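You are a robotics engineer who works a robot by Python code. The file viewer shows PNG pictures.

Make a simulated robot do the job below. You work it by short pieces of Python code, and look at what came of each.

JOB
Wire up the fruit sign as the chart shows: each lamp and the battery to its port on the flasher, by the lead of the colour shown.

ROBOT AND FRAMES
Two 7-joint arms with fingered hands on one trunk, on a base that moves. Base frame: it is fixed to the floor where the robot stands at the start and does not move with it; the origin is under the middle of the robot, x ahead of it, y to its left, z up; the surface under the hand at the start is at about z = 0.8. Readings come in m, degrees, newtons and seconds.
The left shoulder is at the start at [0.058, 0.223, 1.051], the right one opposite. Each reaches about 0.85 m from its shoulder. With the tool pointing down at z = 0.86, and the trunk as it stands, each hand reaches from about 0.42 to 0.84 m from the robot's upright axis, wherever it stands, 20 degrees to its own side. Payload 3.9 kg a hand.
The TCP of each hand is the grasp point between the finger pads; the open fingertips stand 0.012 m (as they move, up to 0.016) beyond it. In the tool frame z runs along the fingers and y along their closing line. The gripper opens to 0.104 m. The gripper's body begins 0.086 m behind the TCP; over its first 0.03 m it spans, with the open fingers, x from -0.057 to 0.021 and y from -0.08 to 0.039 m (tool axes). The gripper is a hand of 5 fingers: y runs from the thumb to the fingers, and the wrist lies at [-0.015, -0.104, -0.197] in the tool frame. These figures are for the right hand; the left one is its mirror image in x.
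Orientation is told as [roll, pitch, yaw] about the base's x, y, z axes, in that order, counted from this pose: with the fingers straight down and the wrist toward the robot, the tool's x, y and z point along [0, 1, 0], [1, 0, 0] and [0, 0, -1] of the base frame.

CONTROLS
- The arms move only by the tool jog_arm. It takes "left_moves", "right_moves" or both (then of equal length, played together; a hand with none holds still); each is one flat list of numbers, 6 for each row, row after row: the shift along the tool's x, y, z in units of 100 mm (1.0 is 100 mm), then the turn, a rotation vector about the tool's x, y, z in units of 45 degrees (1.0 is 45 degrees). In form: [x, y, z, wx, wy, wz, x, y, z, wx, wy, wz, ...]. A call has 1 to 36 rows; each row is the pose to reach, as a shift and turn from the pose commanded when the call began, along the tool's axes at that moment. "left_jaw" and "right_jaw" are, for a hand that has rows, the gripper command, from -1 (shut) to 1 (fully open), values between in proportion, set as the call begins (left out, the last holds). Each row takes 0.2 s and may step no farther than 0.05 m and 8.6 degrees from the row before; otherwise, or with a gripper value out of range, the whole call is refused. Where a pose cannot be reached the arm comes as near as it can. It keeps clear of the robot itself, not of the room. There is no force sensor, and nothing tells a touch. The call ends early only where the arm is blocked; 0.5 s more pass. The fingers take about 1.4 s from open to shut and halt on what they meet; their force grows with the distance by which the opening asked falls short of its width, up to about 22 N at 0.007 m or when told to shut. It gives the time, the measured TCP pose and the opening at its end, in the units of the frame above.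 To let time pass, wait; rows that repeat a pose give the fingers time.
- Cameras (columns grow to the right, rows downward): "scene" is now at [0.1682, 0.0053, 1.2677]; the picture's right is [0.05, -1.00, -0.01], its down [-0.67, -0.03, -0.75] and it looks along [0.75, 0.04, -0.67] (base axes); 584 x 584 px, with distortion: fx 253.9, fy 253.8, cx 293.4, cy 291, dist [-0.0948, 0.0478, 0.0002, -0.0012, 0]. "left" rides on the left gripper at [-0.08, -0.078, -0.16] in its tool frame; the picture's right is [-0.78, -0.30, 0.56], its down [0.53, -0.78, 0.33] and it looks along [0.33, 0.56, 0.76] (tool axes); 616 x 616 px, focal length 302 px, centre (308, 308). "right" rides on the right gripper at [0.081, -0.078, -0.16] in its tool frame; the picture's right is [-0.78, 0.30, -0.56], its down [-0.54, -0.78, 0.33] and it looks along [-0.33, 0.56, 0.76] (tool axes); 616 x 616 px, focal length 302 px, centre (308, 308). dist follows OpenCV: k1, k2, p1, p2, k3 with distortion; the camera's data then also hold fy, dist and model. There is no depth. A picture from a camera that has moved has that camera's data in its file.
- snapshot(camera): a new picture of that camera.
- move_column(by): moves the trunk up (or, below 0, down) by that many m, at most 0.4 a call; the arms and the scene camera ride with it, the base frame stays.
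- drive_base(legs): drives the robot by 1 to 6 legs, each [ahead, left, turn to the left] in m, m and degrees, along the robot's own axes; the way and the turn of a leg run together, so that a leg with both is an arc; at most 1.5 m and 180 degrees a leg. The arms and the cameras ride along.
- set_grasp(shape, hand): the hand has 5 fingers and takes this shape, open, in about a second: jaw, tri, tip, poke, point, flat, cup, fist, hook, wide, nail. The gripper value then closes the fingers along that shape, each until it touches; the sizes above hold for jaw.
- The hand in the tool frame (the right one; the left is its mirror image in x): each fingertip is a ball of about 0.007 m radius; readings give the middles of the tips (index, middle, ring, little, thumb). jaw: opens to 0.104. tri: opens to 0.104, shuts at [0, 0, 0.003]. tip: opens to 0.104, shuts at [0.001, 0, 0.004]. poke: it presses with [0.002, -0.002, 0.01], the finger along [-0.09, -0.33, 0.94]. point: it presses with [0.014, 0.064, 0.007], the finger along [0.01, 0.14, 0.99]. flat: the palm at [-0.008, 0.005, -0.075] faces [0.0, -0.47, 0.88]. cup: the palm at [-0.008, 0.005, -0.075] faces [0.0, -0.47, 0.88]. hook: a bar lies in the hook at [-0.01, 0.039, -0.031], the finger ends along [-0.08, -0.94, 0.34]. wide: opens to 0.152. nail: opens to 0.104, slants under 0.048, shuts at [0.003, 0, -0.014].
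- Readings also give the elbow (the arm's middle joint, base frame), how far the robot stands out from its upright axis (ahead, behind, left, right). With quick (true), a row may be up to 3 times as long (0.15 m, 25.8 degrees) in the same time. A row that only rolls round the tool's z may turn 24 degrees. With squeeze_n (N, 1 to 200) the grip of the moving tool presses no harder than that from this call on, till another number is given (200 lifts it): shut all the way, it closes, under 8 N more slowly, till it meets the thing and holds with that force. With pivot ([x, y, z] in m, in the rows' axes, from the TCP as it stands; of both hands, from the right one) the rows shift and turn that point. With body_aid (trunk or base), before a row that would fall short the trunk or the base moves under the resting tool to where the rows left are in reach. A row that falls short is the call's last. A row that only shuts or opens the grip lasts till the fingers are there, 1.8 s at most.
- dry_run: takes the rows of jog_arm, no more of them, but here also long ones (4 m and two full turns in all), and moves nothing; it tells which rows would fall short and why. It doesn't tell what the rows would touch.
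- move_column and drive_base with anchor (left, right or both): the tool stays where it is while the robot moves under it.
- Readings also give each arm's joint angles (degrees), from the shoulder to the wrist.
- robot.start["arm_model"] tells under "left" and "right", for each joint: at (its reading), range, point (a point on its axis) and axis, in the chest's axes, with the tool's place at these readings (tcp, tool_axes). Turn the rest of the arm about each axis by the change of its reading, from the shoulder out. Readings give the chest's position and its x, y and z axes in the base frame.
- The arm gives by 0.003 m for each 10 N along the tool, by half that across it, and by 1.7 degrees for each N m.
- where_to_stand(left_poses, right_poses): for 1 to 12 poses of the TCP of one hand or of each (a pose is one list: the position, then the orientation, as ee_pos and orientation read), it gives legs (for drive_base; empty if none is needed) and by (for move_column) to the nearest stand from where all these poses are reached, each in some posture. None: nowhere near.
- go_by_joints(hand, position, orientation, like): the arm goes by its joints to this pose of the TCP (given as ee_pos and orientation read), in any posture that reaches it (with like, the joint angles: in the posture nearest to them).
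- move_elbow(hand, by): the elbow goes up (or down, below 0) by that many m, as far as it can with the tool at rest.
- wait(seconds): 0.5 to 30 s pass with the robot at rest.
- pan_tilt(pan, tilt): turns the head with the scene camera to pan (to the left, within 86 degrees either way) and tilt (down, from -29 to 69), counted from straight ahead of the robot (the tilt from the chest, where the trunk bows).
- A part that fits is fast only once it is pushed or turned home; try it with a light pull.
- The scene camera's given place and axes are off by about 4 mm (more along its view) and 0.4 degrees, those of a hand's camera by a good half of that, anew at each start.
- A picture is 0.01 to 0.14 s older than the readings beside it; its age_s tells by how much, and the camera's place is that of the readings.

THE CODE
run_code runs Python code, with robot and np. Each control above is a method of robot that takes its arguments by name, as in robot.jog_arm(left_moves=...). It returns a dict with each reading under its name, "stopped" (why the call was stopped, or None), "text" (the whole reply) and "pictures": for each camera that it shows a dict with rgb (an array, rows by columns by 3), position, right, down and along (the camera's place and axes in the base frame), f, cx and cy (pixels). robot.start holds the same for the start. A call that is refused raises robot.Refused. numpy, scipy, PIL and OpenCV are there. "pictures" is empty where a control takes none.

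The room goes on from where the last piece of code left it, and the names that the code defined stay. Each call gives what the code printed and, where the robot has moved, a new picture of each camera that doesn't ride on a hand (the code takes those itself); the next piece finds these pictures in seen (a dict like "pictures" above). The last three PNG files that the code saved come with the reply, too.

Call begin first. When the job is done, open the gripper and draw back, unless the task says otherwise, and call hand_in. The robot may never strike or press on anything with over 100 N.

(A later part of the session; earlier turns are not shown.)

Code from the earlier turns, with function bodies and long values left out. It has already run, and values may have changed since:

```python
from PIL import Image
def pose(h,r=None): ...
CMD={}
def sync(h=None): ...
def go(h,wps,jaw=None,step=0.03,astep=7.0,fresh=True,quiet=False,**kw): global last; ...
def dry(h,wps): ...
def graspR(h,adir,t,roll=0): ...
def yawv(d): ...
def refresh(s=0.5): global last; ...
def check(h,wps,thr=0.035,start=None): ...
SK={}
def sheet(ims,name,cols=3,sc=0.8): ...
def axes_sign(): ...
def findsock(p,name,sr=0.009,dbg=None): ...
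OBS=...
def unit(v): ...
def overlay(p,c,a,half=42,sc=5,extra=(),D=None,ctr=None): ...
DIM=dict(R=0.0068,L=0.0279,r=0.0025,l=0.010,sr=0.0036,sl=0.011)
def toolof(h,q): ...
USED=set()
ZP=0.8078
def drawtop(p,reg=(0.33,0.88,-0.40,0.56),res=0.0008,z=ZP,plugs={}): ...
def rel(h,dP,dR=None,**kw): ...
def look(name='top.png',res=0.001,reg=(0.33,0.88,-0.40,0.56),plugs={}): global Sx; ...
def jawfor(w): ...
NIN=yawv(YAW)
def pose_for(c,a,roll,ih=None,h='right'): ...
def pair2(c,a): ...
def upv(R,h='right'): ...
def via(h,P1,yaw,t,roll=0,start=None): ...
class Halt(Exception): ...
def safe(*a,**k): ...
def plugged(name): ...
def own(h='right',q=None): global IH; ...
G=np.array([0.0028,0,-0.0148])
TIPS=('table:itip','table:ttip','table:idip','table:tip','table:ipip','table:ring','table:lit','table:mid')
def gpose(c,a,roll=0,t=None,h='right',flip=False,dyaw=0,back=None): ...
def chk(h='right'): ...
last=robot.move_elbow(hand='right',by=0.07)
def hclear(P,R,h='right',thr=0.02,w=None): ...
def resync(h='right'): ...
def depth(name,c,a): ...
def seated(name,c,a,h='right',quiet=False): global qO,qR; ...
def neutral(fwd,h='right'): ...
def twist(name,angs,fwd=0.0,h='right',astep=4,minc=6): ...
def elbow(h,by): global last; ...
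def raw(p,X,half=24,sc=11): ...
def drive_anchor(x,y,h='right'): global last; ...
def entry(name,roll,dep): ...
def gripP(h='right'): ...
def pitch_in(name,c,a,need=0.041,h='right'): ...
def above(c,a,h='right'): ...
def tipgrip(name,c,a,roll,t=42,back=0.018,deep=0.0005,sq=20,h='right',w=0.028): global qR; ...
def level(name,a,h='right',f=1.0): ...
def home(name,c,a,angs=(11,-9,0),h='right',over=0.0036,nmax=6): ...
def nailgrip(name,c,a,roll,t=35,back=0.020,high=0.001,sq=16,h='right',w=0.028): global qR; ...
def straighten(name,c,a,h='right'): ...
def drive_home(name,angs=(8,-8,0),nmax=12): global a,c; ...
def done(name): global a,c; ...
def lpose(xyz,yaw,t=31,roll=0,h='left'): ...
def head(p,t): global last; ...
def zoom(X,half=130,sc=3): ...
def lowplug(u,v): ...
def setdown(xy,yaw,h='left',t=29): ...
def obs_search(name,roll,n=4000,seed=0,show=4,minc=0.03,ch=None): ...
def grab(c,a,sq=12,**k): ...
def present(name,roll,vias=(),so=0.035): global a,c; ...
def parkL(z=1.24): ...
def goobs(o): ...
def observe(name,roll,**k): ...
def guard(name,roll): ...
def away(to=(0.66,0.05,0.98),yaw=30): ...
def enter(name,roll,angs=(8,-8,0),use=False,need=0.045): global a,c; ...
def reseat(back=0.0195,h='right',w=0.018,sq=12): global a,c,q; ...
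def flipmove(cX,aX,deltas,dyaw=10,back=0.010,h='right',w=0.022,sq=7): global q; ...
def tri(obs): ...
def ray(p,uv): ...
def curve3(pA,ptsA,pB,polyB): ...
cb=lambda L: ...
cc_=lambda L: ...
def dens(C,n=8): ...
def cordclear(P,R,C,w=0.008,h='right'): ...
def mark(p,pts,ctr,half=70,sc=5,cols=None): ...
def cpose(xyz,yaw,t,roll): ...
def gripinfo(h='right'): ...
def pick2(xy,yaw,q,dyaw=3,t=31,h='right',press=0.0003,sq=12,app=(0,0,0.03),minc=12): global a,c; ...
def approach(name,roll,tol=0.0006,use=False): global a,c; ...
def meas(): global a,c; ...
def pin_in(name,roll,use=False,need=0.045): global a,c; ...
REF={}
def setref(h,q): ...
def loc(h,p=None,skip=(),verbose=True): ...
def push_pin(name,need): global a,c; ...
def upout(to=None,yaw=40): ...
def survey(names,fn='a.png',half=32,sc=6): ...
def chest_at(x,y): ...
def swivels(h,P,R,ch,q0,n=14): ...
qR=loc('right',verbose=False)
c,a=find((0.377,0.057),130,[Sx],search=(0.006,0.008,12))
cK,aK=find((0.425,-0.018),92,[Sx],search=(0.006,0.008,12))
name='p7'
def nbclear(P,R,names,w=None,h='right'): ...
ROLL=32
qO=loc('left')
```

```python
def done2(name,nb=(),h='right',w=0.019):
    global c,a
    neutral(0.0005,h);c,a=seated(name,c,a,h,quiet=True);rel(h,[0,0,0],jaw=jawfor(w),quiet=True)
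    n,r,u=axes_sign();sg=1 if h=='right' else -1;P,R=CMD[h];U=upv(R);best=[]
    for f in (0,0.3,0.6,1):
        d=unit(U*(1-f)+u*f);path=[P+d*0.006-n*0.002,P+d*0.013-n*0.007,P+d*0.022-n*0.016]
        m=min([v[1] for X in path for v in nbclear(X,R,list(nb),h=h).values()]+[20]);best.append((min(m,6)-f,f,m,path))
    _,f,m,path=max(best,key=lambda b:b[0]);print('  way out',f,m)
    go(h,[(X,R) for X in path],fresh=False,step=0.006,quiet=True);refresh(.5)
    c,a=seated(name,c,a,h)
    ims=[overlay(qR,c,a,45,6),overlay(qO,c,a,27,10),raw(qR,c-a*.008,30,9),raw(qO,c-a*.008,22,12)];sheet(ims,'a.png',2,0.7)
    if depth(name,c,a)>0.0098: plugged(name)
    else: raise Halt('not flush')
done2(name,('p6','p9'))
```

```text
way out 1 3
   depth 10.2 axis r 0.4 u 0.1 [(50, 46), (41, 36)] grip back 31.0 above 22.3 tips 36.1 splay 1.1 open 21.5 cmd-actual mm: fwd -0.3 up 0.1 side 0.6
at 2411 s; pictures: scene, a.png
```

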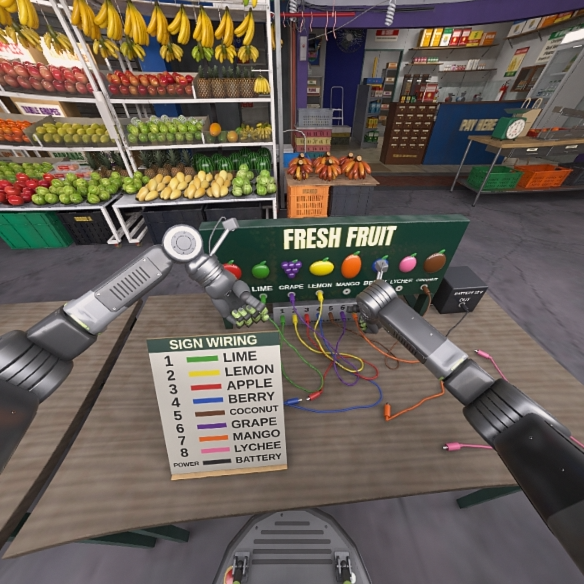

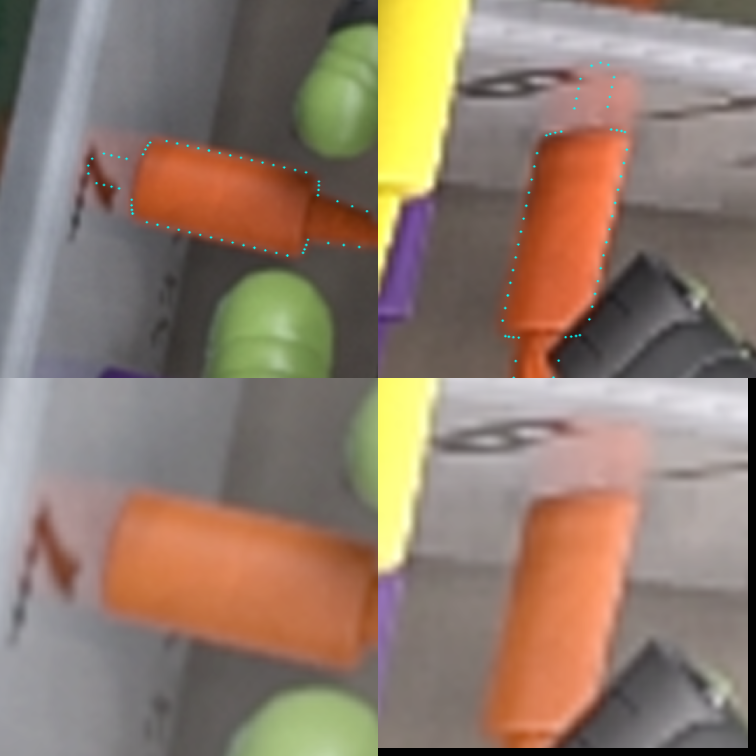

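```python
P,R=CMD['right'];n,r,u=axes_sign()
safe('right',[(P-n*0.02+u*0.02,R),(P-n*0.035+u*0.035+r*0.03,R)],fresh=False,step=0.012,minc=3,jaw=jawfor(0.028))
for cf in ((0.785,-0.012),(0.775,-0.012),(0.78,-0.025)):
    P,R=gpose(np.array([cf[0],cf[1],ZP]),yawv(4),t=31,dyaw=3);print(cf,hclear(P,R,w=0.021,thr=0.03),hclear(P+[0,0,0.03],R,w=0.021,thr=0.03))
for ro in (26,32,38,44,50):
    R=graspR('right',NIN,33,ro);print(ro,hclear(SK['p9']-NIN*0.02-R@G,R,w=0.012),'| p8',hclear(SK['p8']-NIN*0.02-R@G,R,w=0.012))
refresh(.5);c,a=seated('p9',SK['p9']+NIN*(0.0102-DIM['l']),NIN.copy())
look(res=0.0007,reg=(0.33,0.86,-0.40,0.30))
```

```text
clearance {'sign:tip': 33, 'flasher:ttip': 33, 'in_p9:ipip': 20, 'in_p7:itip': 15}
right at [0.7559 0.0979 0.893 ] err mm [ 0.5  0.5 -0.6] deg 0.1 open 0.0284 q [45.6, 32.8, -44.8, 89.5, 28.0, -85.0, 144.2]
(0.785, -0.012) {'table:itip': -2, 'table:ring': -2} {'table:itip': 28, 'table:ring': 28, 'in_p9:tip': 21}
(0.775, -0.012) {'table:itip': -2, 'table:ring': -2} {'table:itip': 28, 'table:ring': 28}
(0.78, -0.025) {'table:itip': -2, 'table:ring': -2} {'table:itip': 28, 'table:ring': 28}
26 {'lamps:cam': 14, 'flasher:itip': 12, 'flasher:ttip': 13, 'in_p9:itip': -3, 'in_p9:ttip': -3} | p8 {'lamps:cam': 7, 'flasher:itip': 12, 'flasher:ttip': 13, 'in_p9:idip': -5, 'in_p9:iprox': -4, 'in_p7:tip': 5, 'in_p7:ttip': 13}
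32 {'lamps:cam': 12, 'flasher:itip': 12, 'flasher:ttip': 13, 'in_p9:itip': -4, 'in_p9:ttip': -4} | p8 {'lamps:cam': 10, 'flasher:itip': 12, 'flasher:ttip': 13, 'in_p9:iprox': -7, 'in_p9:ipip': -3, 'in_p7:tip': 8, 'in_p7:ttip': 14}
38 {'lamps:cam': 6, 'flasher:itip': 12, 'flasher:ttip': 13, 'in_p9:itip': -4, 'in_p9:ttip': -4} | p8 {'lamps:cam': 15, 'flasher:itip': 12, 'flasher:ttip': 13, 'in_p9:iprox': -6, 'in_p9:ipip': -2, 'in_p7:tip': 12, 'in_p7:ttip': 14}
44 {'table:idip': 17, 'table:ipip': 17, 'lamps:cam': 8, 'flasher:itip': 12, 'flasher:ttip': 13, 'in_p9:ttip': -4, 'in_p9:itip': -4} | p8 {'table:idip': 17, 'table:ipip': 17, 'lamps:cam': 12, 'flasher:itip': 12, 'flasher:ttip': 13, 'in_p9:iprox': -6, 'in_p9:ipip': 1, 'in_p7:tip': 15, 'in_p7:ttip': 15}
50 {'table:ipip': 12, 'table:idip': 14, 'lamps:cam': 13, 'flasher:itip': 12, 'flasher:ttip': 13, 'in_p9:ttip': -4, 'in_p9:itip': -4} | p8 {'table:ipip': 12, 'table:idip': 14, 'lamps:cam': 7, 'flasher:itip': 12, 'flasher:ttip': 13, 'in_p9:iprox': -6, 'in_p9:imcp': 5, 'in_p7:ttip': 16, 'in_p7:tip': 19}
   depth 10.1 axis r 1.4 u 0.8 [(50, 47), (50, 47)] grip back 68.1 above 30.2 tips 43.6 splay -0.3 open 28.4 cmd-actual mm: fwd 0.0 up 0.5 side 0.4
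at 2413 s; pictures: scene, top.png
```

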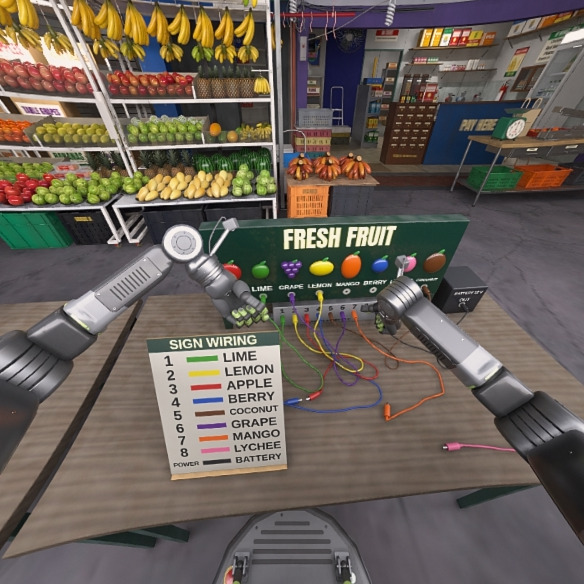

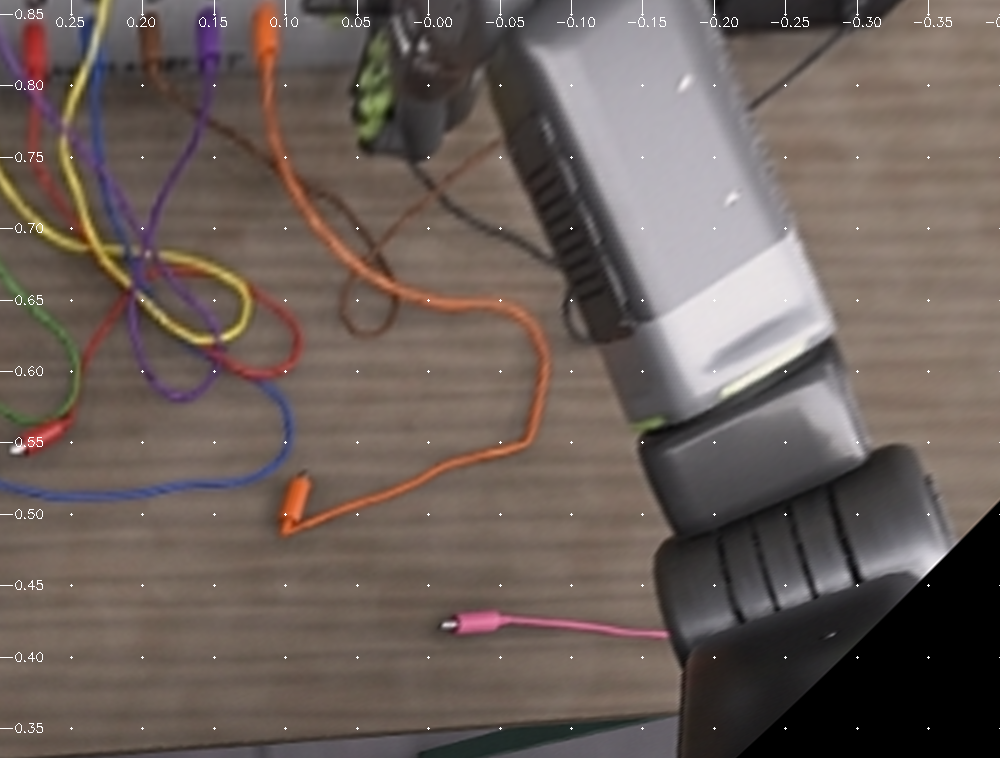

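```python
keep9=OBS.pop('in_p9');USED.discard('p9')
c,a=nailgrip('p9',c,a,30,t=33,high=-0.0005,sq=11)
sheet(pair2(c,a),'a.png',2,0.8)
```

```text
at full depth {'lamps:cam': 16, 'flasher:itip': 12, 'flasher:ttip': 13}
  clearance {'table:idip': 34, 'sign:tip': 23, 'sign:cam': 18, 'lamps:cam': 16, 'flasher:itip': 11}
  regrip err [ 0.6 -0.2 -0.6] U -0.4
   depth 10.0 axis r 2.2 u 2.2 [(35, 34), (21, 20)] grip back 18.0 above 1.0 tips 23.0 splay -0.2 open 7.8 cmd-actual mm: fwd -0.3 up -0.3 side -1.0
at 2421 s; pictures: scene, a.png
```

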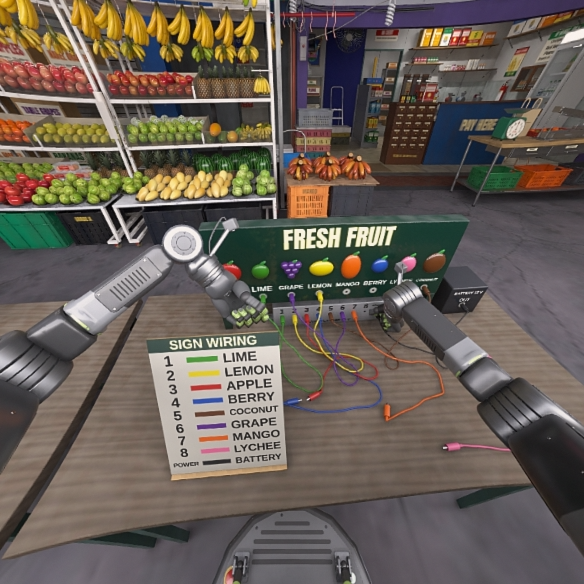

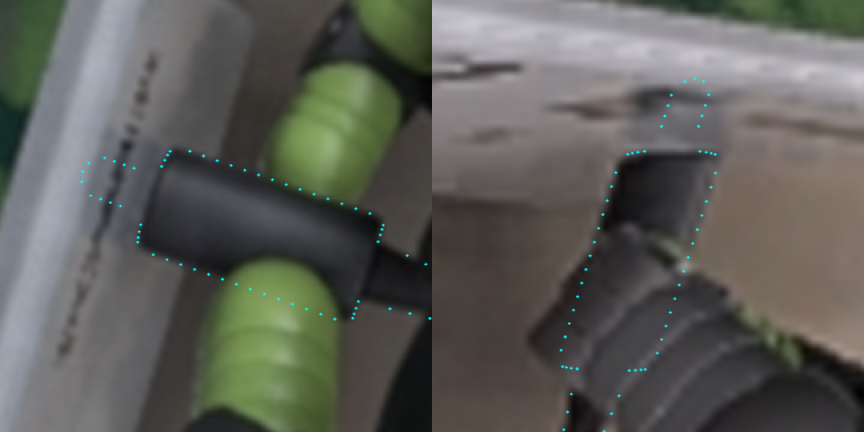

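```python
for k in range(9):
    cur=(CMD['right'][0]-toolof('right',qR)[0])@NIN
    twist('p9',[6,-6,0],-0.0024-cur);refresh(.5)
    c,a=seated('p9',c-NIN*0.001,a);gp,P,R=gripP();bk=(c-gp)@a
    if depth('p9',c,a)<0.0035 or bk>0.0245 or above(c,a)>0.004 or last['right_opening']<0.005: break
sheet(pair2(c,a),'a.png',2,0.8)
```

```text
depth 9.6 axis r 4.5 u 0.8 [(29, 28), (21, 19)] grip back 19.0 above 0.4 tips 23.1 splay -0.6 open 7.4 cmd-actual mm: fwd -1.1 up -0.3 side 0.2 
   depth 9.1 axis r 4.3 u 0.9 [(30, 28), (21, 21)] grip back 19.2 above 0.8 tips 23.1 splay -0.6 open 7.4 cmd-actual mm: fwd -1.6 up -0.4 side 0.2 
   depth 8.3 axis r 4.8 u 0.9 [(31, 28), (22, 22)] grip back 19.4 above 0.3 tips 23.1 splay -0.6 open 7.2 cmd-actual mm: fwd -1.3 up -0.6 side 0.2 
   depth 7.8 axis r 4.7 u 1.2 [(32, 30), (22, 22)] grip back 19.6 above 0.5 tips 23.1 splay -0.6 open 7.2 cmd-actual mm: fwd -1.8 up -0.4 side 0.2 
   depth 7.5 axis r 4.8 u 1.0 [(31, 28), (22, 22)] grip back 19.8 above 1.0 tips 23.1 splay -0.6 open 7.2 cmd-actual mm: fwd -1.8 up -0.5 side 0.2 
   depth 6.7 axis r 4.5 u 1.3 [(33, 29), (23, 23)] grip back 19.9 above 0.6 tips 23.1 splay -0.6 open 7.2 cmd-actual mm: fwd -1.7 up -0.6 side 0.2 
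   depth 5.2 axis r 5.3 u 1.9 [(32, 28), (23, 22)] grip back 19.7 above 1.0 tips 23.1 splay -0.6 open 7.2 cmd-actual mm: fwd -1.0 up 0.2 side 0.2 
   depth 1.9 axis r 2.8 u 1.4 [(32, 31), (20, 20)] grip back 19.4 above 0.9 tips 24.6 splay 0.6 open 7.6 cmd-actual mm: fwd 0.1 up -1.0 side -0.4
at 2442 s; pictures: scene, a.png
```

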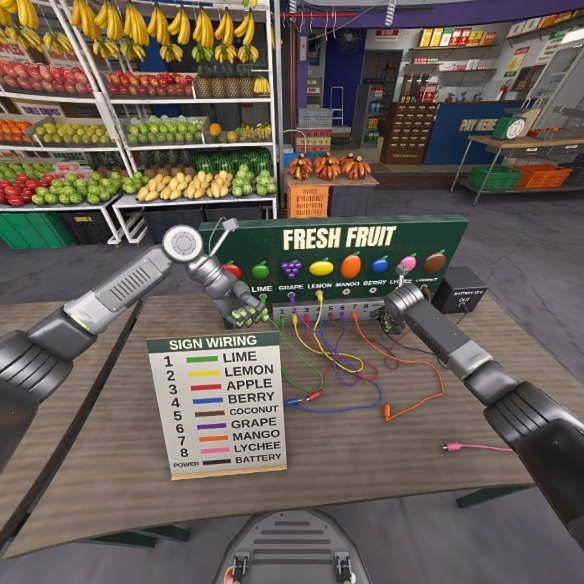

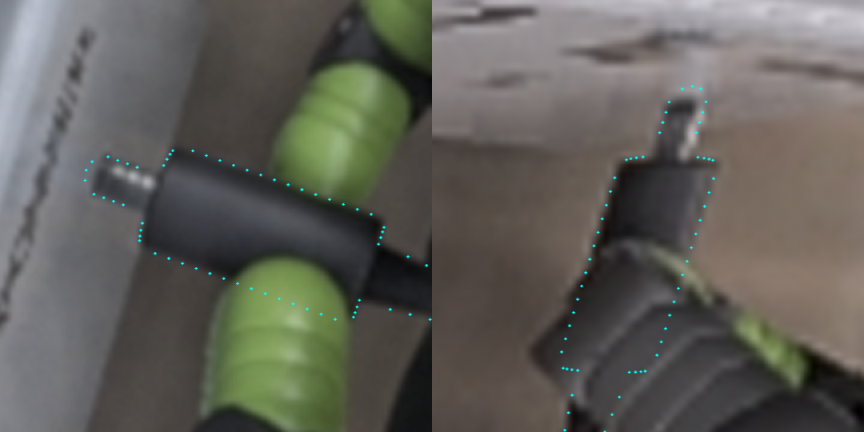

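```python
resync();rel('right',-NIN*0.012,step=0.003,quiet=True,squeeze_n=9);chk()
P,R=CMD['right']
w=[lpose((0.772,0.02,0.845),4,32,15,'right'),lpose((0.765,-0.016,0.835),4,31,0,'right')]
safe('right',w,fresh=False,step=0.008,astep=4,minc=6,allow=TIPS);chk()
setdown((0.765,-0.016),4,'right',31)
q=loc('right');Image.fromarray(q['rgb']).save('b.png')
qO=loc('left');Image.fromarray(drawtop(qO,(0.60,0.86,-0.20,0.20),res=0.0005)).save('a.png')
```

```text
tips 23.3 splay 1.6 open 6.3
  clearance {'table:idip': 23, 'lamps:cam': 32}
right at [ 0.7695 -0.0151  0.8202] err mm [-0.7  0.5 -0.7] deg 0.3 open 0.0063 q [48.1, 33.2, -59.0, 72.7, 8.8, -80.0, 134.5]
   tips 23.3 splay 1.6 open 6.3
  clearance {'table:itip': 18}
  loc right 3 of 3 [ 1.1 -0.6  1.4] [ 0.04  0.04 -0.06]
  loc left tracked 33 [ 0.3 -0.1 -1.4] [-0.01  0.03  0.03]
at 2453 s; pictures: scene, b.png, a.png
```

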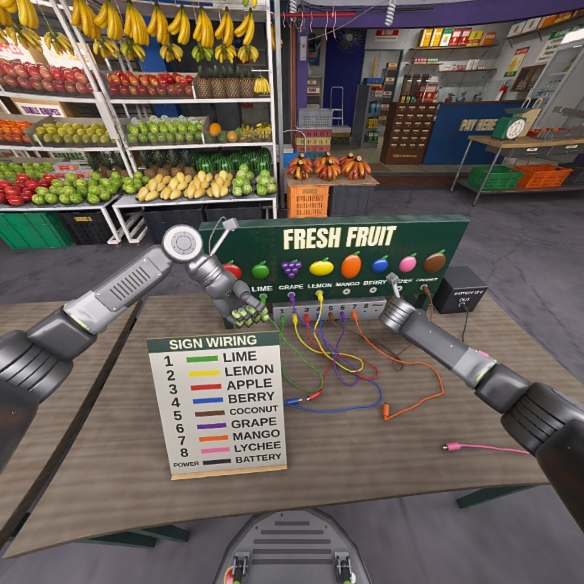

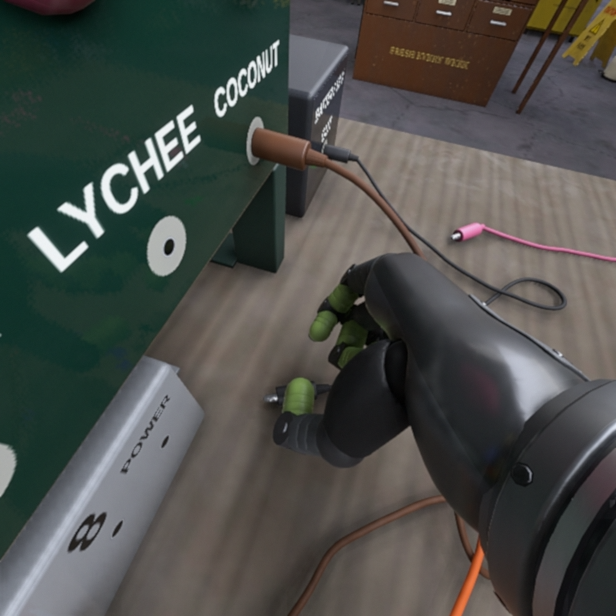

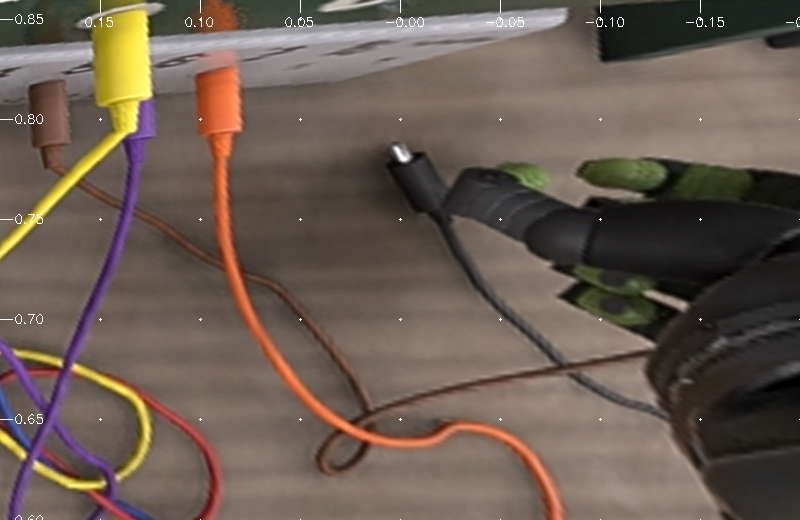

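```python
P,R=CMD['right']
safe('right',[(P+[-0.02,0,0.04],R),(P+[-0.07,-0.01,0.10],R)]+via('right',(0.55,-0.05,0.97),60,31,0,start=(P+[-0.07,-0.01,0.10],R)),step=0.02,minc=8,jaw=jawfor(0.028))
P,R=gpose(cK,aK,t=31,dyaw=3)
w=via('right',P+[0,0,0.06],96,31,0)
print(check('right',w+[(P,R)]));print(dry('right',w+[(P,R)])[:200])
safe('right',w,step=0.025)
q=loc('right')
pick2(cK[:2],93,q,sq=8,press=0.0005)
```

```text
right at [ 0.5483 -0.0494  0.9706] err mm [-1.7  0.6  0.6] deg 0.2 open 0.0284 q [30.4, 100.7, -53.4, 126.6, 41.5, -28.4, 101.1]
({'table:itip': -2, 'table:palm': 16}, np.float64(0.0), array([ 11.,  91., -68., 106.,  23.,  15.,  79.]))
every row is in reach
right fingertips at the last pose, as now bent (base frame): [[0.449, -0.04, 0.807], [0.426, -0.069, 0.831], [0.425, -0.087, 0.828], [0.424, -0.101, 0.829], [0.406, -0.046, 0.808
right at [ 0.4252 -0.0382  0.8545] err mm [ 0.2 -1.   0.8] deg 0.3 open 0.0284 q [9.5, 101.5, -63.2, 114.4, 22.2, 15.5, 85.0]
  loc right 4 of 4 [-1.1  0.4  0.8] [-0.03 -0.05 -0.01]
found [ 0.4235 -0.0169  0.8078] yaw 94.8 [(34, 28)]
  clearance {'table:itip': 12, 'table:palm': 30}
right at [ 0.4266 -0.0304  0.8055] err mm [ 2.1  1.8 -2.2] deg 0.3 open 0.0284 q [5.7, 93.0, -60.9, 108.4, 16.4, 14.5, 85.5]
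  plug [ 0.4237 -0.017   0.8078] 95.2 [(36, 36)] n 2
  plug [ 0.4239 -0.0174  0.8078] 95.3 [(44, 43)] n 2
  tool err before closing [-0.6 -0.2  0.6]
  refit [ 0.4217 -0.0173  0.8078] 93.3 [(36, 34)] (array([ 0.0205, -0.    , -0.0036]), array([0.8557, 0.0905, 0.5095]))
  tool err closed [-0.9 -0.2  0.5] tips 25.3 splay 0.2 open 9.0
  own [(34, 34)] shift mm 0.1 deg 0.1 tips 25.8 splay 0.1 open 8.8
back 20.2 above -0.3 open 8.8 [ 0.0205 -0.0001 -0.0037]
at 2467 s; pictures: scene, p.png
```

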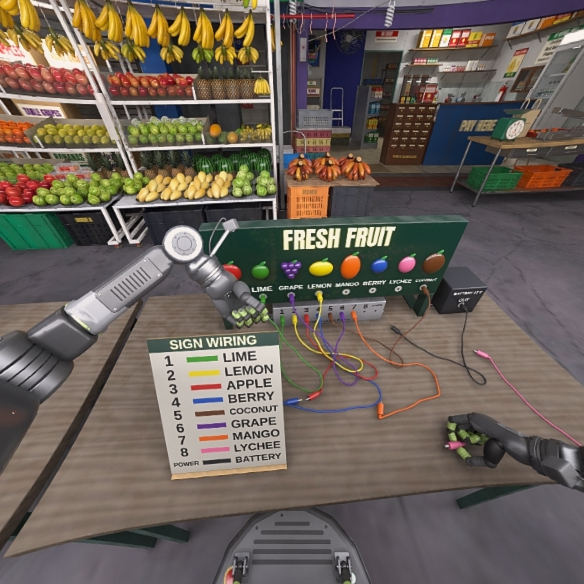

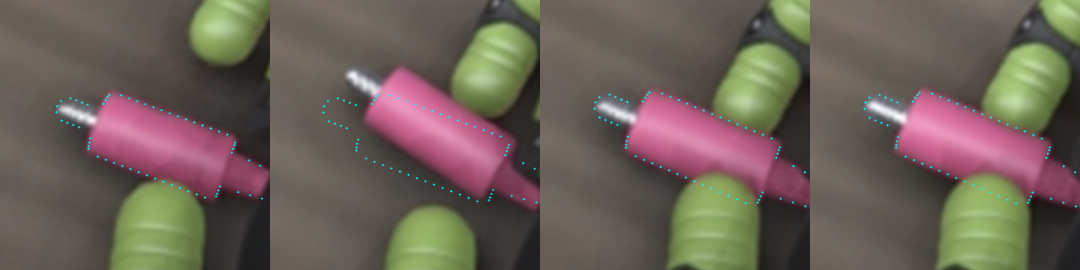

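```python
name='p8'
w=[pose_for((0.43,-0.01,0.86),yawv(90),0),pose_for((0.49,0.03,0.90),yawv(72),0),pose_for((0.56,0.06,0.915),yawv(55),5),pose_for((0.63,0.08,0.915),yawv(38),18)]
print(check('right',w));print(dry('right',w)[:200])
safe('right',w,step=0.015,astep=5,fresh=False);im=own();print(gripinfo())
for ro in (30,34,38,42,46,50): print(ro,hclear(*entry(name,ro,0.0104)))
look(res=0.0007,reg=(0.33,0.86,-0.40,0.30))
```

```text
({'table:itip': 32}, np.float64(0.0002), array([ 74.,  67., -96., 118.,  43., -54., 128.]))
every row is in reach
right fingertips at the last pose, as now bent (base frame): [[0.622, 0.057, 0.911], [0.595, 0.039, 0.944], [0.58, 0.029, 0.94], [0.571, 0.021, 0.94], [0.605, 0.074, 0.92]]
  clearance {'table:itip': 32}
right at [0.6181 0.0742 0.9013] err mm [ 2.1  1.6 -0.2] deg 0.5 open 0.0088 q [75.1, 67.1, -96.7, 117.8, 42.8, -55.1, 128.1]
  own [(34, 32)] shift mm 0.4 deg 0.7 tips 25.8 splay 0.1 open 8.8
back 20.0 above -0.1 open 8.8
30 {'sign:cam': 20, 'lamps:cam': 8, 'flasher:itip': 11, 'flasher:idip': 12, 'in_p7:tip': 7, 'in_p7:ttip': 15}
34 {'sign:cam': 20, 'lamps:cam': 13, 'flasher:itip': 11, 'flasher:idip': 12, 'in_p7:tip': 10, 'in_p7:ttip': 15}
38 {'table:idip': 19, 'sign:cam': 20, 'lamps:cam': 17, 'flasher:itip': 11, 'flasher:idip': 12, 'in_p7:tip': 12, 'in_p7:ttip': 16}
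42 {'table:idip': 17, 'table:ipip': 18, 'sign:cam': 20, 'lamps:cam': 13, 'flasher:itip': 11, 'flasher:idip': 12, 'in_p7:tip': 14, 'in_p7:ttip': 16}
46 {'table:ipip': 14, 'table:idip': 14, 'sign:cam': 20, 'lamps:cam': 8, 'flasher:itip': 11, 'flasher:idip': 12, 'in_p7:tip': 16, 'in_p7:ttip': 17}
50 {'table:ipip': 10, 'table:idip': 12, 'sign:cam': 20, 'lamps:cam': 7, 'flasher:itip': 11, 'flasher:idip': 12, 'in_p7:ttip': 18, 'in_p7:tip': 19}
at 2471 s; pictures: scene, top.png
```

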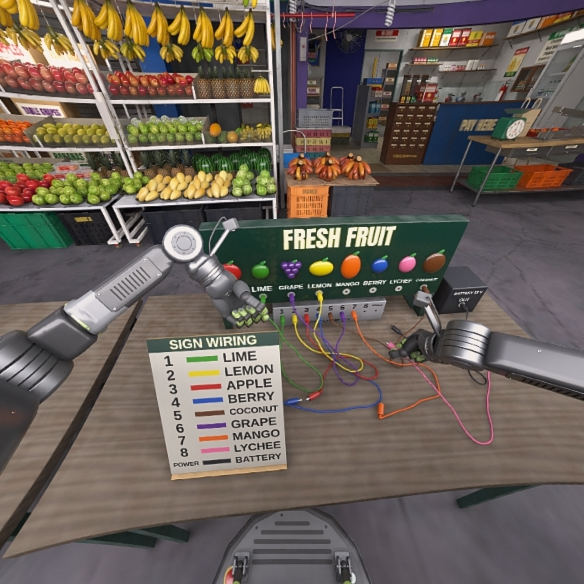

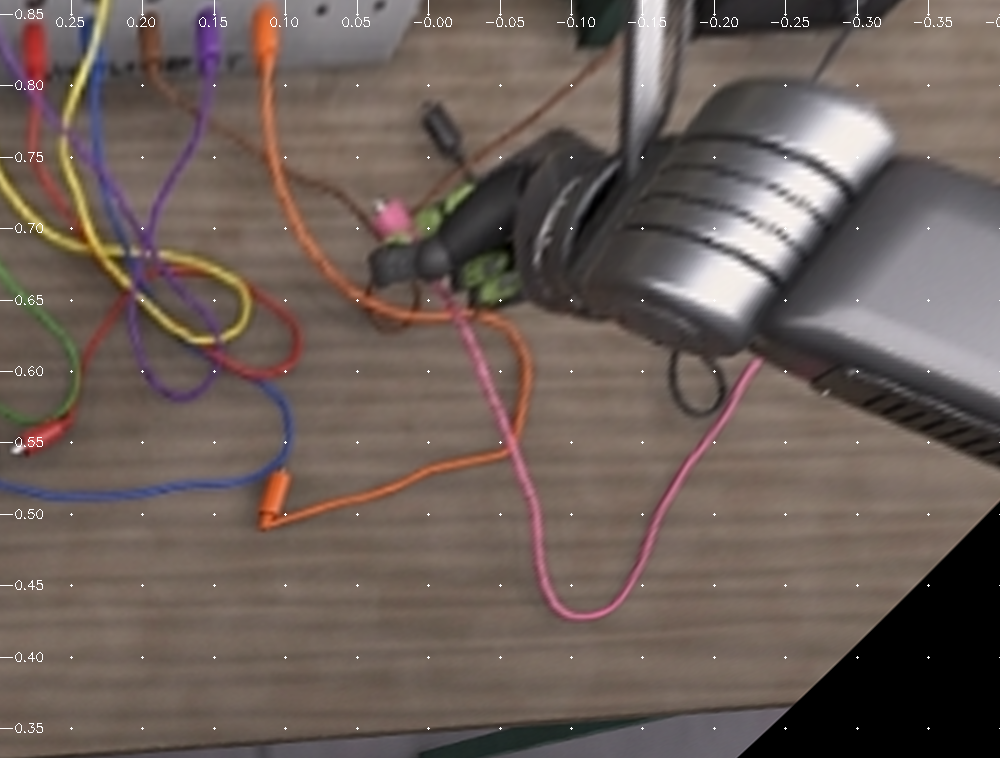

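```python
ROLL=38
elbow('right',-0.12);sync()
present(name,ROLL,[pose_for((0.69,0.085,0.895),yawv(18),30),pose_for((0.74,0.085,0.868),yawv(6),38)]);print(gripinfo())
REF.clear();qO=loc('left');setref('left',qO)
Image.fromarray(np.hstack([qR['rgb'],qO['rgb']])).save('c.png')
```

```text
elbow [0.2628, -0.161, 1.0554] [27.3, 56.9, -37.2, 117.6, 38.9, -71.9, 106.4] None {}
  clearance {'table:idip': 17, 'in_p7:ttip': 22}
right at [0.7647 0.093  0.8356] err mm [-0.4 -1.1 -0.7] deg 0.2 open 0.0088 q [39.5, 29.9, -36.3, 78.7, 33.1, -72.5, 126.0]
  own [(34, 30)] shift mm 0.1 deg 0.3 tips 25.8 splay 0.1 open 8.8
  stereo [(34, 33), (25, 24)] (5, 146) moved [ 0.  -0.2  1.2] deg 4.4 t 26.7 [ 0.021  -0.0011 -0.0046] tips 25.8 splay 0.1 open 8.8
tip: gap 25.2 right 1.4 up 4.1 mm; axis right 1.3 up 4.4 deg
back 20.1 above 0.1 open 8.8
  loc left 3 of 3 [ 1.4 -0.6 -0.2] [0.06 0.01 0.03]
  ref left 51
at 2477 s; pictures: scene, b.png, c.png
```

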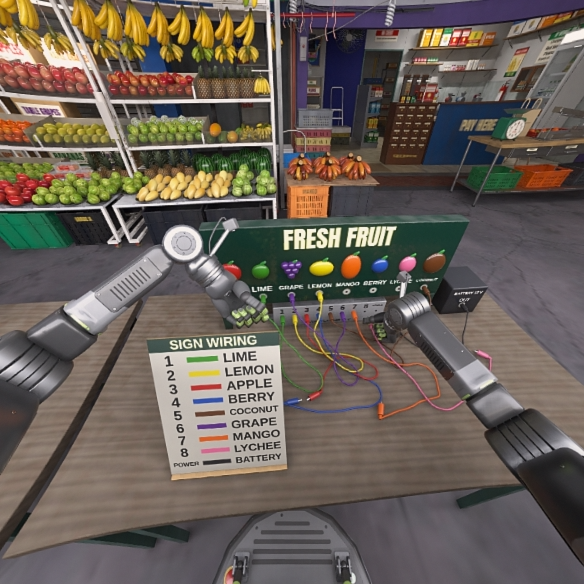

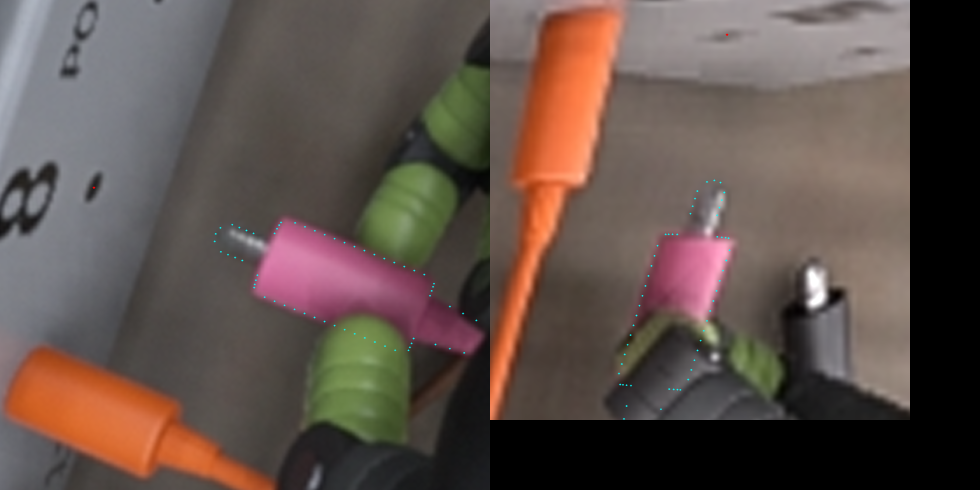

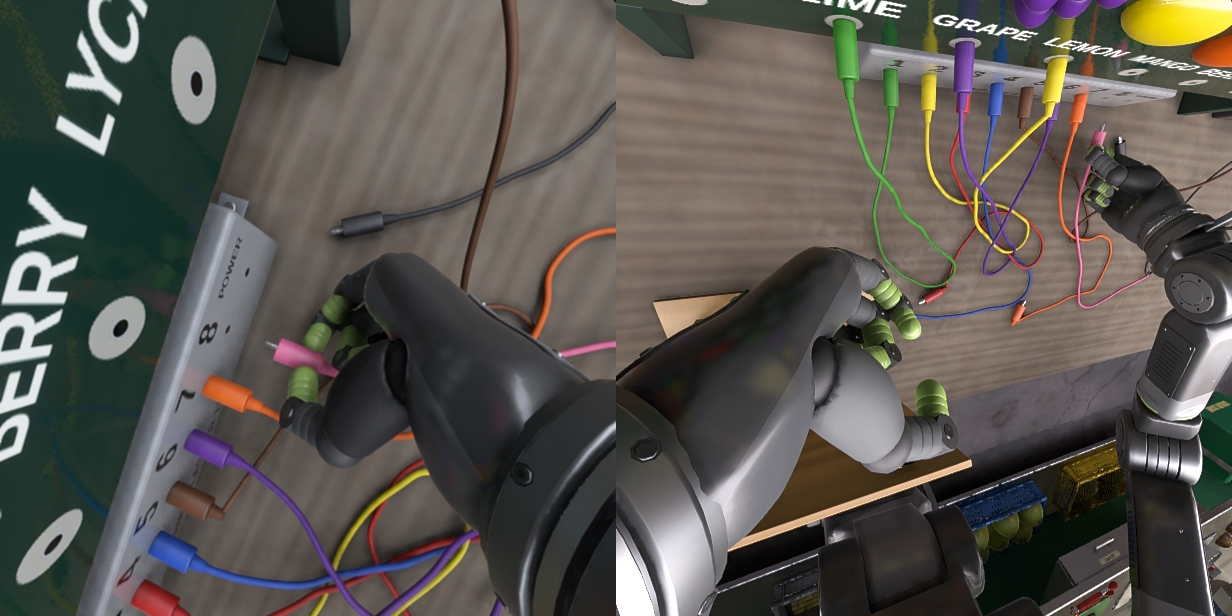

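```python
pin_in(name,ROLL,need=0.044)
print(hclear(*toolof('right',qR)))
```

```text
entry clearance {'table:idip': 17, 'flasher:itip': 19, 'in_p7:tip': 10, 'in_p7:ttip': 15}
  stereo [(34, 29), (25, 25)] (5, 150) moved [ 0.  -0.3  0.5] deg 1.2 t 25.5 [ 0.0213 -0.0012 -0.0051] tips 25.8 splay 0.1 open 8.8
   tip: gap 8.1 right -0.1 up 1.3 mm; axis right 3.6 up 4.6 deg back 20.2 above -0.1 open 8.8
  stereo [(34, 34), (25, 25)] (4, 151) moved [-0.   0.1  0. ] deg 0.4 t 25.8 [ 0.0213 -0.0013 -0.0051] tips 25.8 splay 0.1 open 8.8
   tip: gap 3.4 right 0.1 up -0.0 mm; axis right 3.1 up 4.5 deg back 20.2 above -0.1 open 8.8
  stereo [(34, 29), (26, 23)] (3, 149) moved [-0.7  0.9  0.7] deg 4.0 t 24.2 [ 0.0208 -0.0025 -0.0054] tips 24.9 splay 1.0 open 8.8
tip: gap -1.4 right 0.2 up 0.8 mm; axis right 1.3 up 8.1 deg cmd-actual mm: fwd 0.7 up -0.5 side -1.3 | N fwd 3 up -1 side -9 back 20.1 above 0.3 open 8.8
   pitch_in: shift 2.9, +2.2 deg
   depth 1.5 axis r -2.5 u 3.5 [(34, 33), (26, 21)] grip back 20.0 above 0.5 tips 24.9 splay 1.0 open 8.8 cmd-actual mm: fwd 0.7 up -0.4 side -2.0 
{'table:idip': 18, 'flasher:itip': 20, 'in_p7:tip': 11, 'in_p7:ttip': 18}
at 2483 s; pictures: scene, b.png
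```

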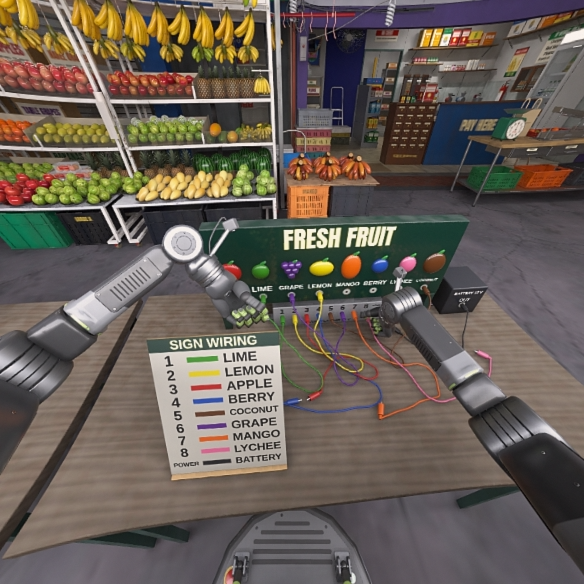

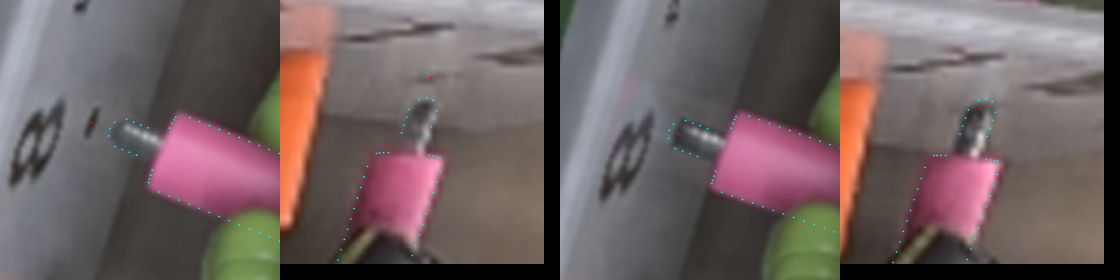

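```python
rel('right',[0,0,0],squeeze_n=11,quiet=True)
drive_home(name,(7,-7,0));print(hclear(*toolof('right',qR)))
sheet(pair2(c,a),'a.png',2,0.8)
```

```text
depth 3.1 axis r -1.7 u 7.3 [(33, 32), (27, 23)] grip back 19.1 above 1.4 tips 23.5 splay 1.7 open 7.0 cmd-actual mm: fwd 0.7 up 0.7 side -2.2 
{'table:idip': 17, 'table:ipip': 20, 'flasher:itip': 17, 'flasher:idip': 19, 'in_p7:tip': 10, 'in_p7:ttip': 18}
Traceback (most recent call last):
  File "code340", line 2, in <module>
    drive_home(name,(7,-7,0));print(hclear(*toolof('right',qR)))
    ~~~~~~~~~~^^^^^^^^^^^^^^^
Halt: homing stopped {'table:idip': 17, 'table:ipip': 20, 'flasher:itip': 17, 'flasher:idip': 19, 'in_p7:tip': 10, 'in_p7:ttip': 18}
at 2487 s; pictures: scene, a.png
```

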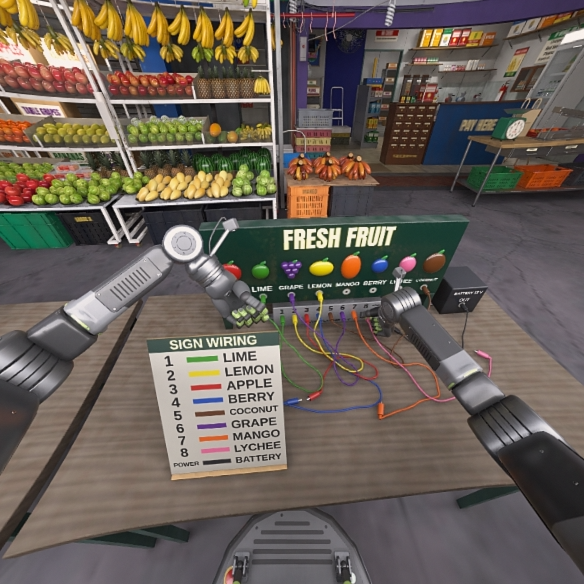

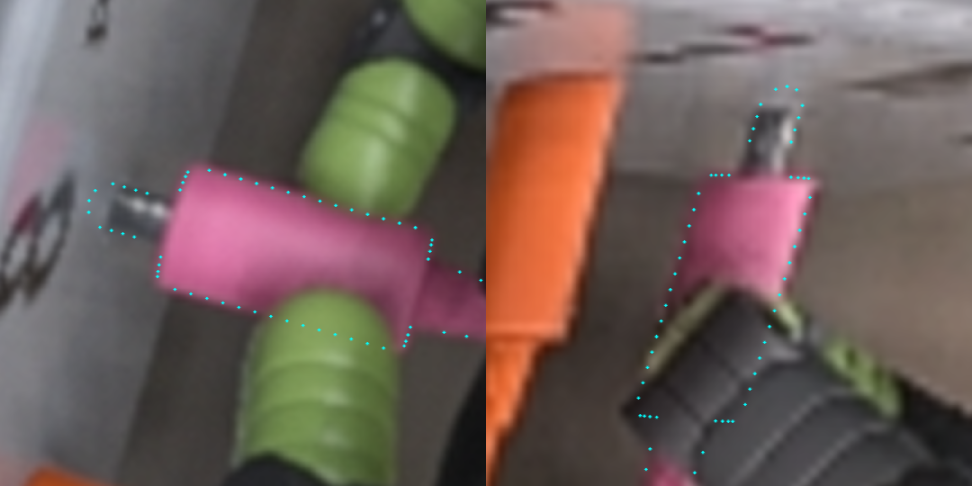

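```python
def straighten(name,c,a,h='right'):
    d=c-a*0.02-SK[name];d=d-NIN*(d@NIN);m=np.linalg.norm(d)
    if m>0.0008: rel(h,-d*min(0.85,0.0028/m),step=0.001,quiet=True);refresh(.5);c,a=seated(name,c,a,h,quiet=True)
    return c,a
c,a=straighten(name,c,a);c,a=seated(name,c,a)
c,a=straighten(name,c,a);c,a=seated(name,c,a)
drive_home(name,(7,-7,0));print(hclear(*toolof('right',qR)))
sheet(pair2(c,a),'a.png',2,0.8)
```

```text
depth 3.0 axis r -1.5 u 1.9 [(33, 32), (25, 24)] grip back 19.2 above 1.1 tips 23.5 splay 1.7 open 6.7 cmd-actual mm: fwd 1.2 up 0.4 side -2.8 
   depth 3.0 axis r -1.0 u 1.1 [(33, 32), (26, 21)] grip back 19.3 above 1.2 tips 23.5 splay 1.7 open 6.8 cmd-actual mm: fwd 1.3 up -0.0 side -2.9 
   depth 4.1 axis r -0.5 u 2.1 [(33, 32), (30, 22)] grip back 19.2 above 1.2 tips 24.2 splay 1.0 open 7.3 cmd-actual mm: fwd 1.7 up -0.0 side -2.6 
   depth 5.2 axis r -1.0 u 2.2 [(33, 31), (30, 24)] grip back 18.8 above 1.3 tips 23.8 splay 1.2 open 7.4 cmd-actual mm: fwd 1.5 up -0.6 side -3.5 
   depth 5.7 axis r -0.4 u 2.5 [(33, 32), (32, 27)] grip back 18.6 above 1.5 tips 22.9 splay 1.4 open 7.2 cmd-actual mm: fwd 1.9 up -0.1 side -3.9 
   depth 6.2 axis r 0.2 u -0.5 [(33, 31), (31, 27)] grip back 18.6 above 1.4 tips 22.9 splay 1.4 open 7.2 cmd-actual mm: fwd 2.6 up -0.1 side -3.6 
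   depth 6.6 axis r -0.8 u 0.3 [(32, 29), (34, 30)] grip back 18.3 above 1.7 tips 22.9 splay 1.4 open 7.2 cmd-actual mm: fwd 2.3 up -0.7 side -4.4 
   depth 7.6 axis r 0.3 u 2.1 [(32, 26), (34, 22)] grip back 18.1 above 2.0 tips 22.9 splay 1.4 open 7.2 cmd-actual mm: fwd 1.9 up -0.2 side -4.4 
   depth 8.2 axis r -0.1 u 0.6 [(32, 30), (35, 28)] grip back 18.1 above 1.9 tips 22.9 splay 1.4 open 7.1 cmd-actual mm: fwd 2.1 up -0.6 side -4.1 
   depth 8.9 axis r 1.3 u 0.5 [(31, 27), (33, 24)] grip back 17.7 above 1.8 tips 22.9 splay 1.4 open 7.2 cmd-actual mm: fwd 1.9 up 0.1 side -4.0 
   depth 9.8 axis r 1.8 u 2.4 [(31, 27), (32, 27)] grip back 17.6 above 2.3 tips 22.9 splay 1.4 open 7.1 cmd-actual mm: fwd 2.1 up 0.3 side -4.0 
code15:31: RuntimeWarning: invalid value encountered in scalar divide
  w=np.clip(bg-gr-0.25*(bg-mn),0,None)*(rr<0.005);a,b=(w*A).sum()/w.sum(),(w*B).sum()/w.sum()
Traceback (most recent call last):
  File "code341", line 7, in <module>
    drive_home(name,(7,-7,0));print(hclear(*toolof('right',qR)))
    ~~~~~~~~~~^^^^^^^^^^^^^^^
  File "code92", line 5, in seated
    qR=loc(h,skip=(name,),verbose=False);qO=loc(OTH[h],skip=(name,),verbose=False);n,r,u=axes_sign();oc=occl(h,qR)
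  File "code298", line 29, in loc
    return _loc0(h,p,skip,verbose)
  File "code21", line 26, in loc
    s=least_squares(lambda d:np.r_[((proj(adj(q0,d),X)-U)/0.12).ravel(),d[:3]/sp,d[3:]/sa],d,loss='soft_l1',x_scale=.001);d=s.x
ValueError: Residuals are not finite in the initial point.
at 2525 s; pictures: scene
```

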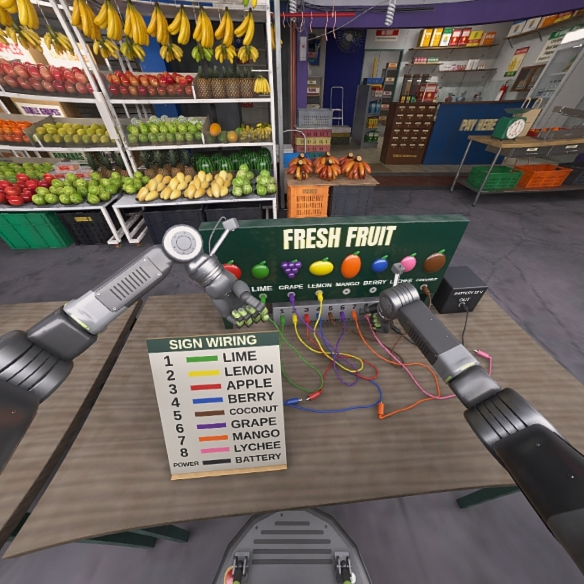

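```python
def detect(p,sr=0.009,dbg=None):
    d={}
    for n in SK:
        if n in USED: continue
        with np.errstate(all='ignore'): c=findsock(p,n,sr,dbg)
        if c is not None and np.all(np.isfinite(c)): d[n]=c
    return d
refresh(.5);c,a=seated(name,c,a);print(nbclear(*toolof('right',qR),('p7','p6')),pose('right')[0]-toolof('right',qR)[0])
sheet(pair2(c,a),'a.png',2,0.8);Image.fromarray(np.hstack([qR['rgb'],qO['rgb']])).save('c.png')
```

```text
depth 10.3 axis r -0.5 u 0.4 [(32, 25), (33, 24)] grip back 17.2 above 2.5 tips 24.1 splay 3.6 open 7.0 cmd-actual mm: fwd 2.2 up -0.2 side -4.1 
{'p7': ('ttip+', 14), 'p6': ('tip', 42)} [-0.0007 -0.      0.0003]
at 2526 s; pictures: scene, a.png, c.png
```

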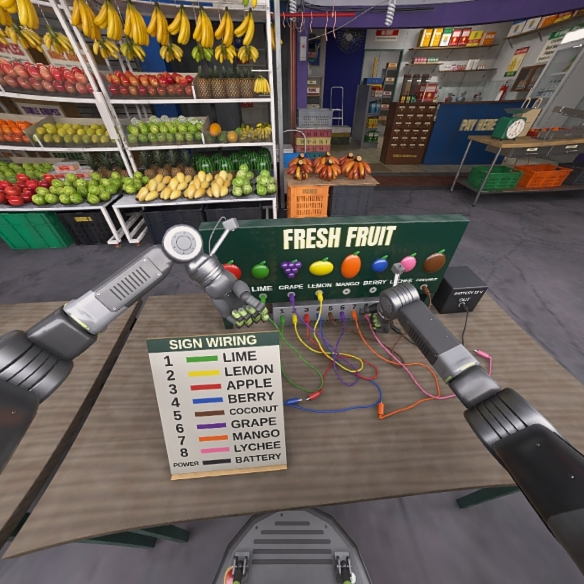

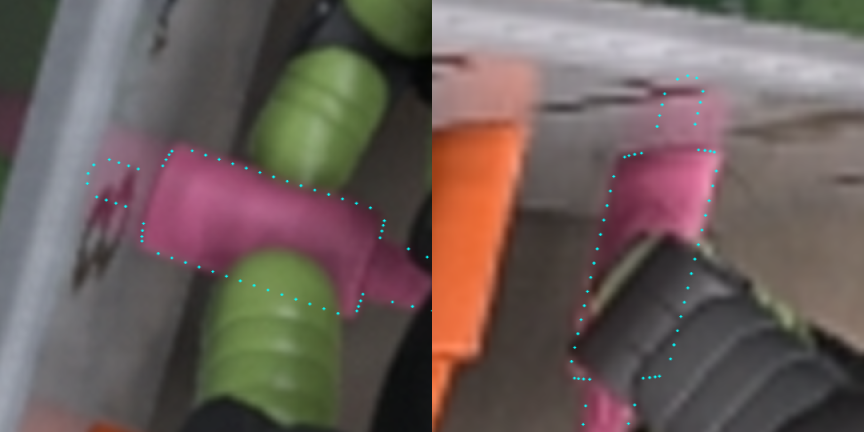

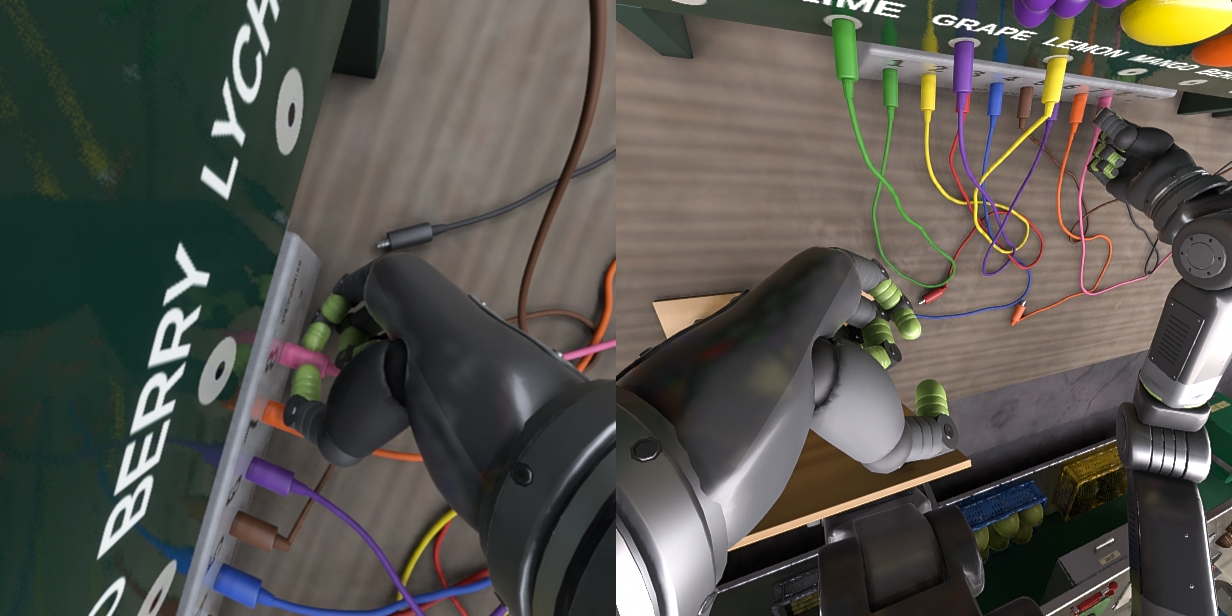

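```python
def neutral(fwd,h='right'):
    """take the push along the socket down to fwd; sideways the aim stays"""
    P,R=toolof(h,qR);d=CMD[h][0]-P;rel(h,NIN*(fwd-d@NIN),step=0.002,quiet=True)
cur=(CMD['right'][0]-toolof('right',qR)[0])@NIN
twist(name,[6,-6,0],0.003-cur);refresh(.5);c,a=seated(name,c,a)
done2(name,('p7',))
```

```text
depth 10.3 axis r -0.3 u 1.4 [(31, 28), (34, 28)] grip back 16.7 above 3.0 tips 24.0 splay 2.9 open 7.4 cmd-actual mm: fwd 2.3 up -0.5 side -4.1 
  way out 0 18
   depth 10.4 axis r -0.5 u 0.7 [(40, 26), (50, 40)] grip back 33.4 above 23.8 tips 37.3 splay -1.5 open 20.3 cmd-actual mm: fwd 0.6 up 0.6 side -0.1
at 2533 s; pictures: scene, a.png
```

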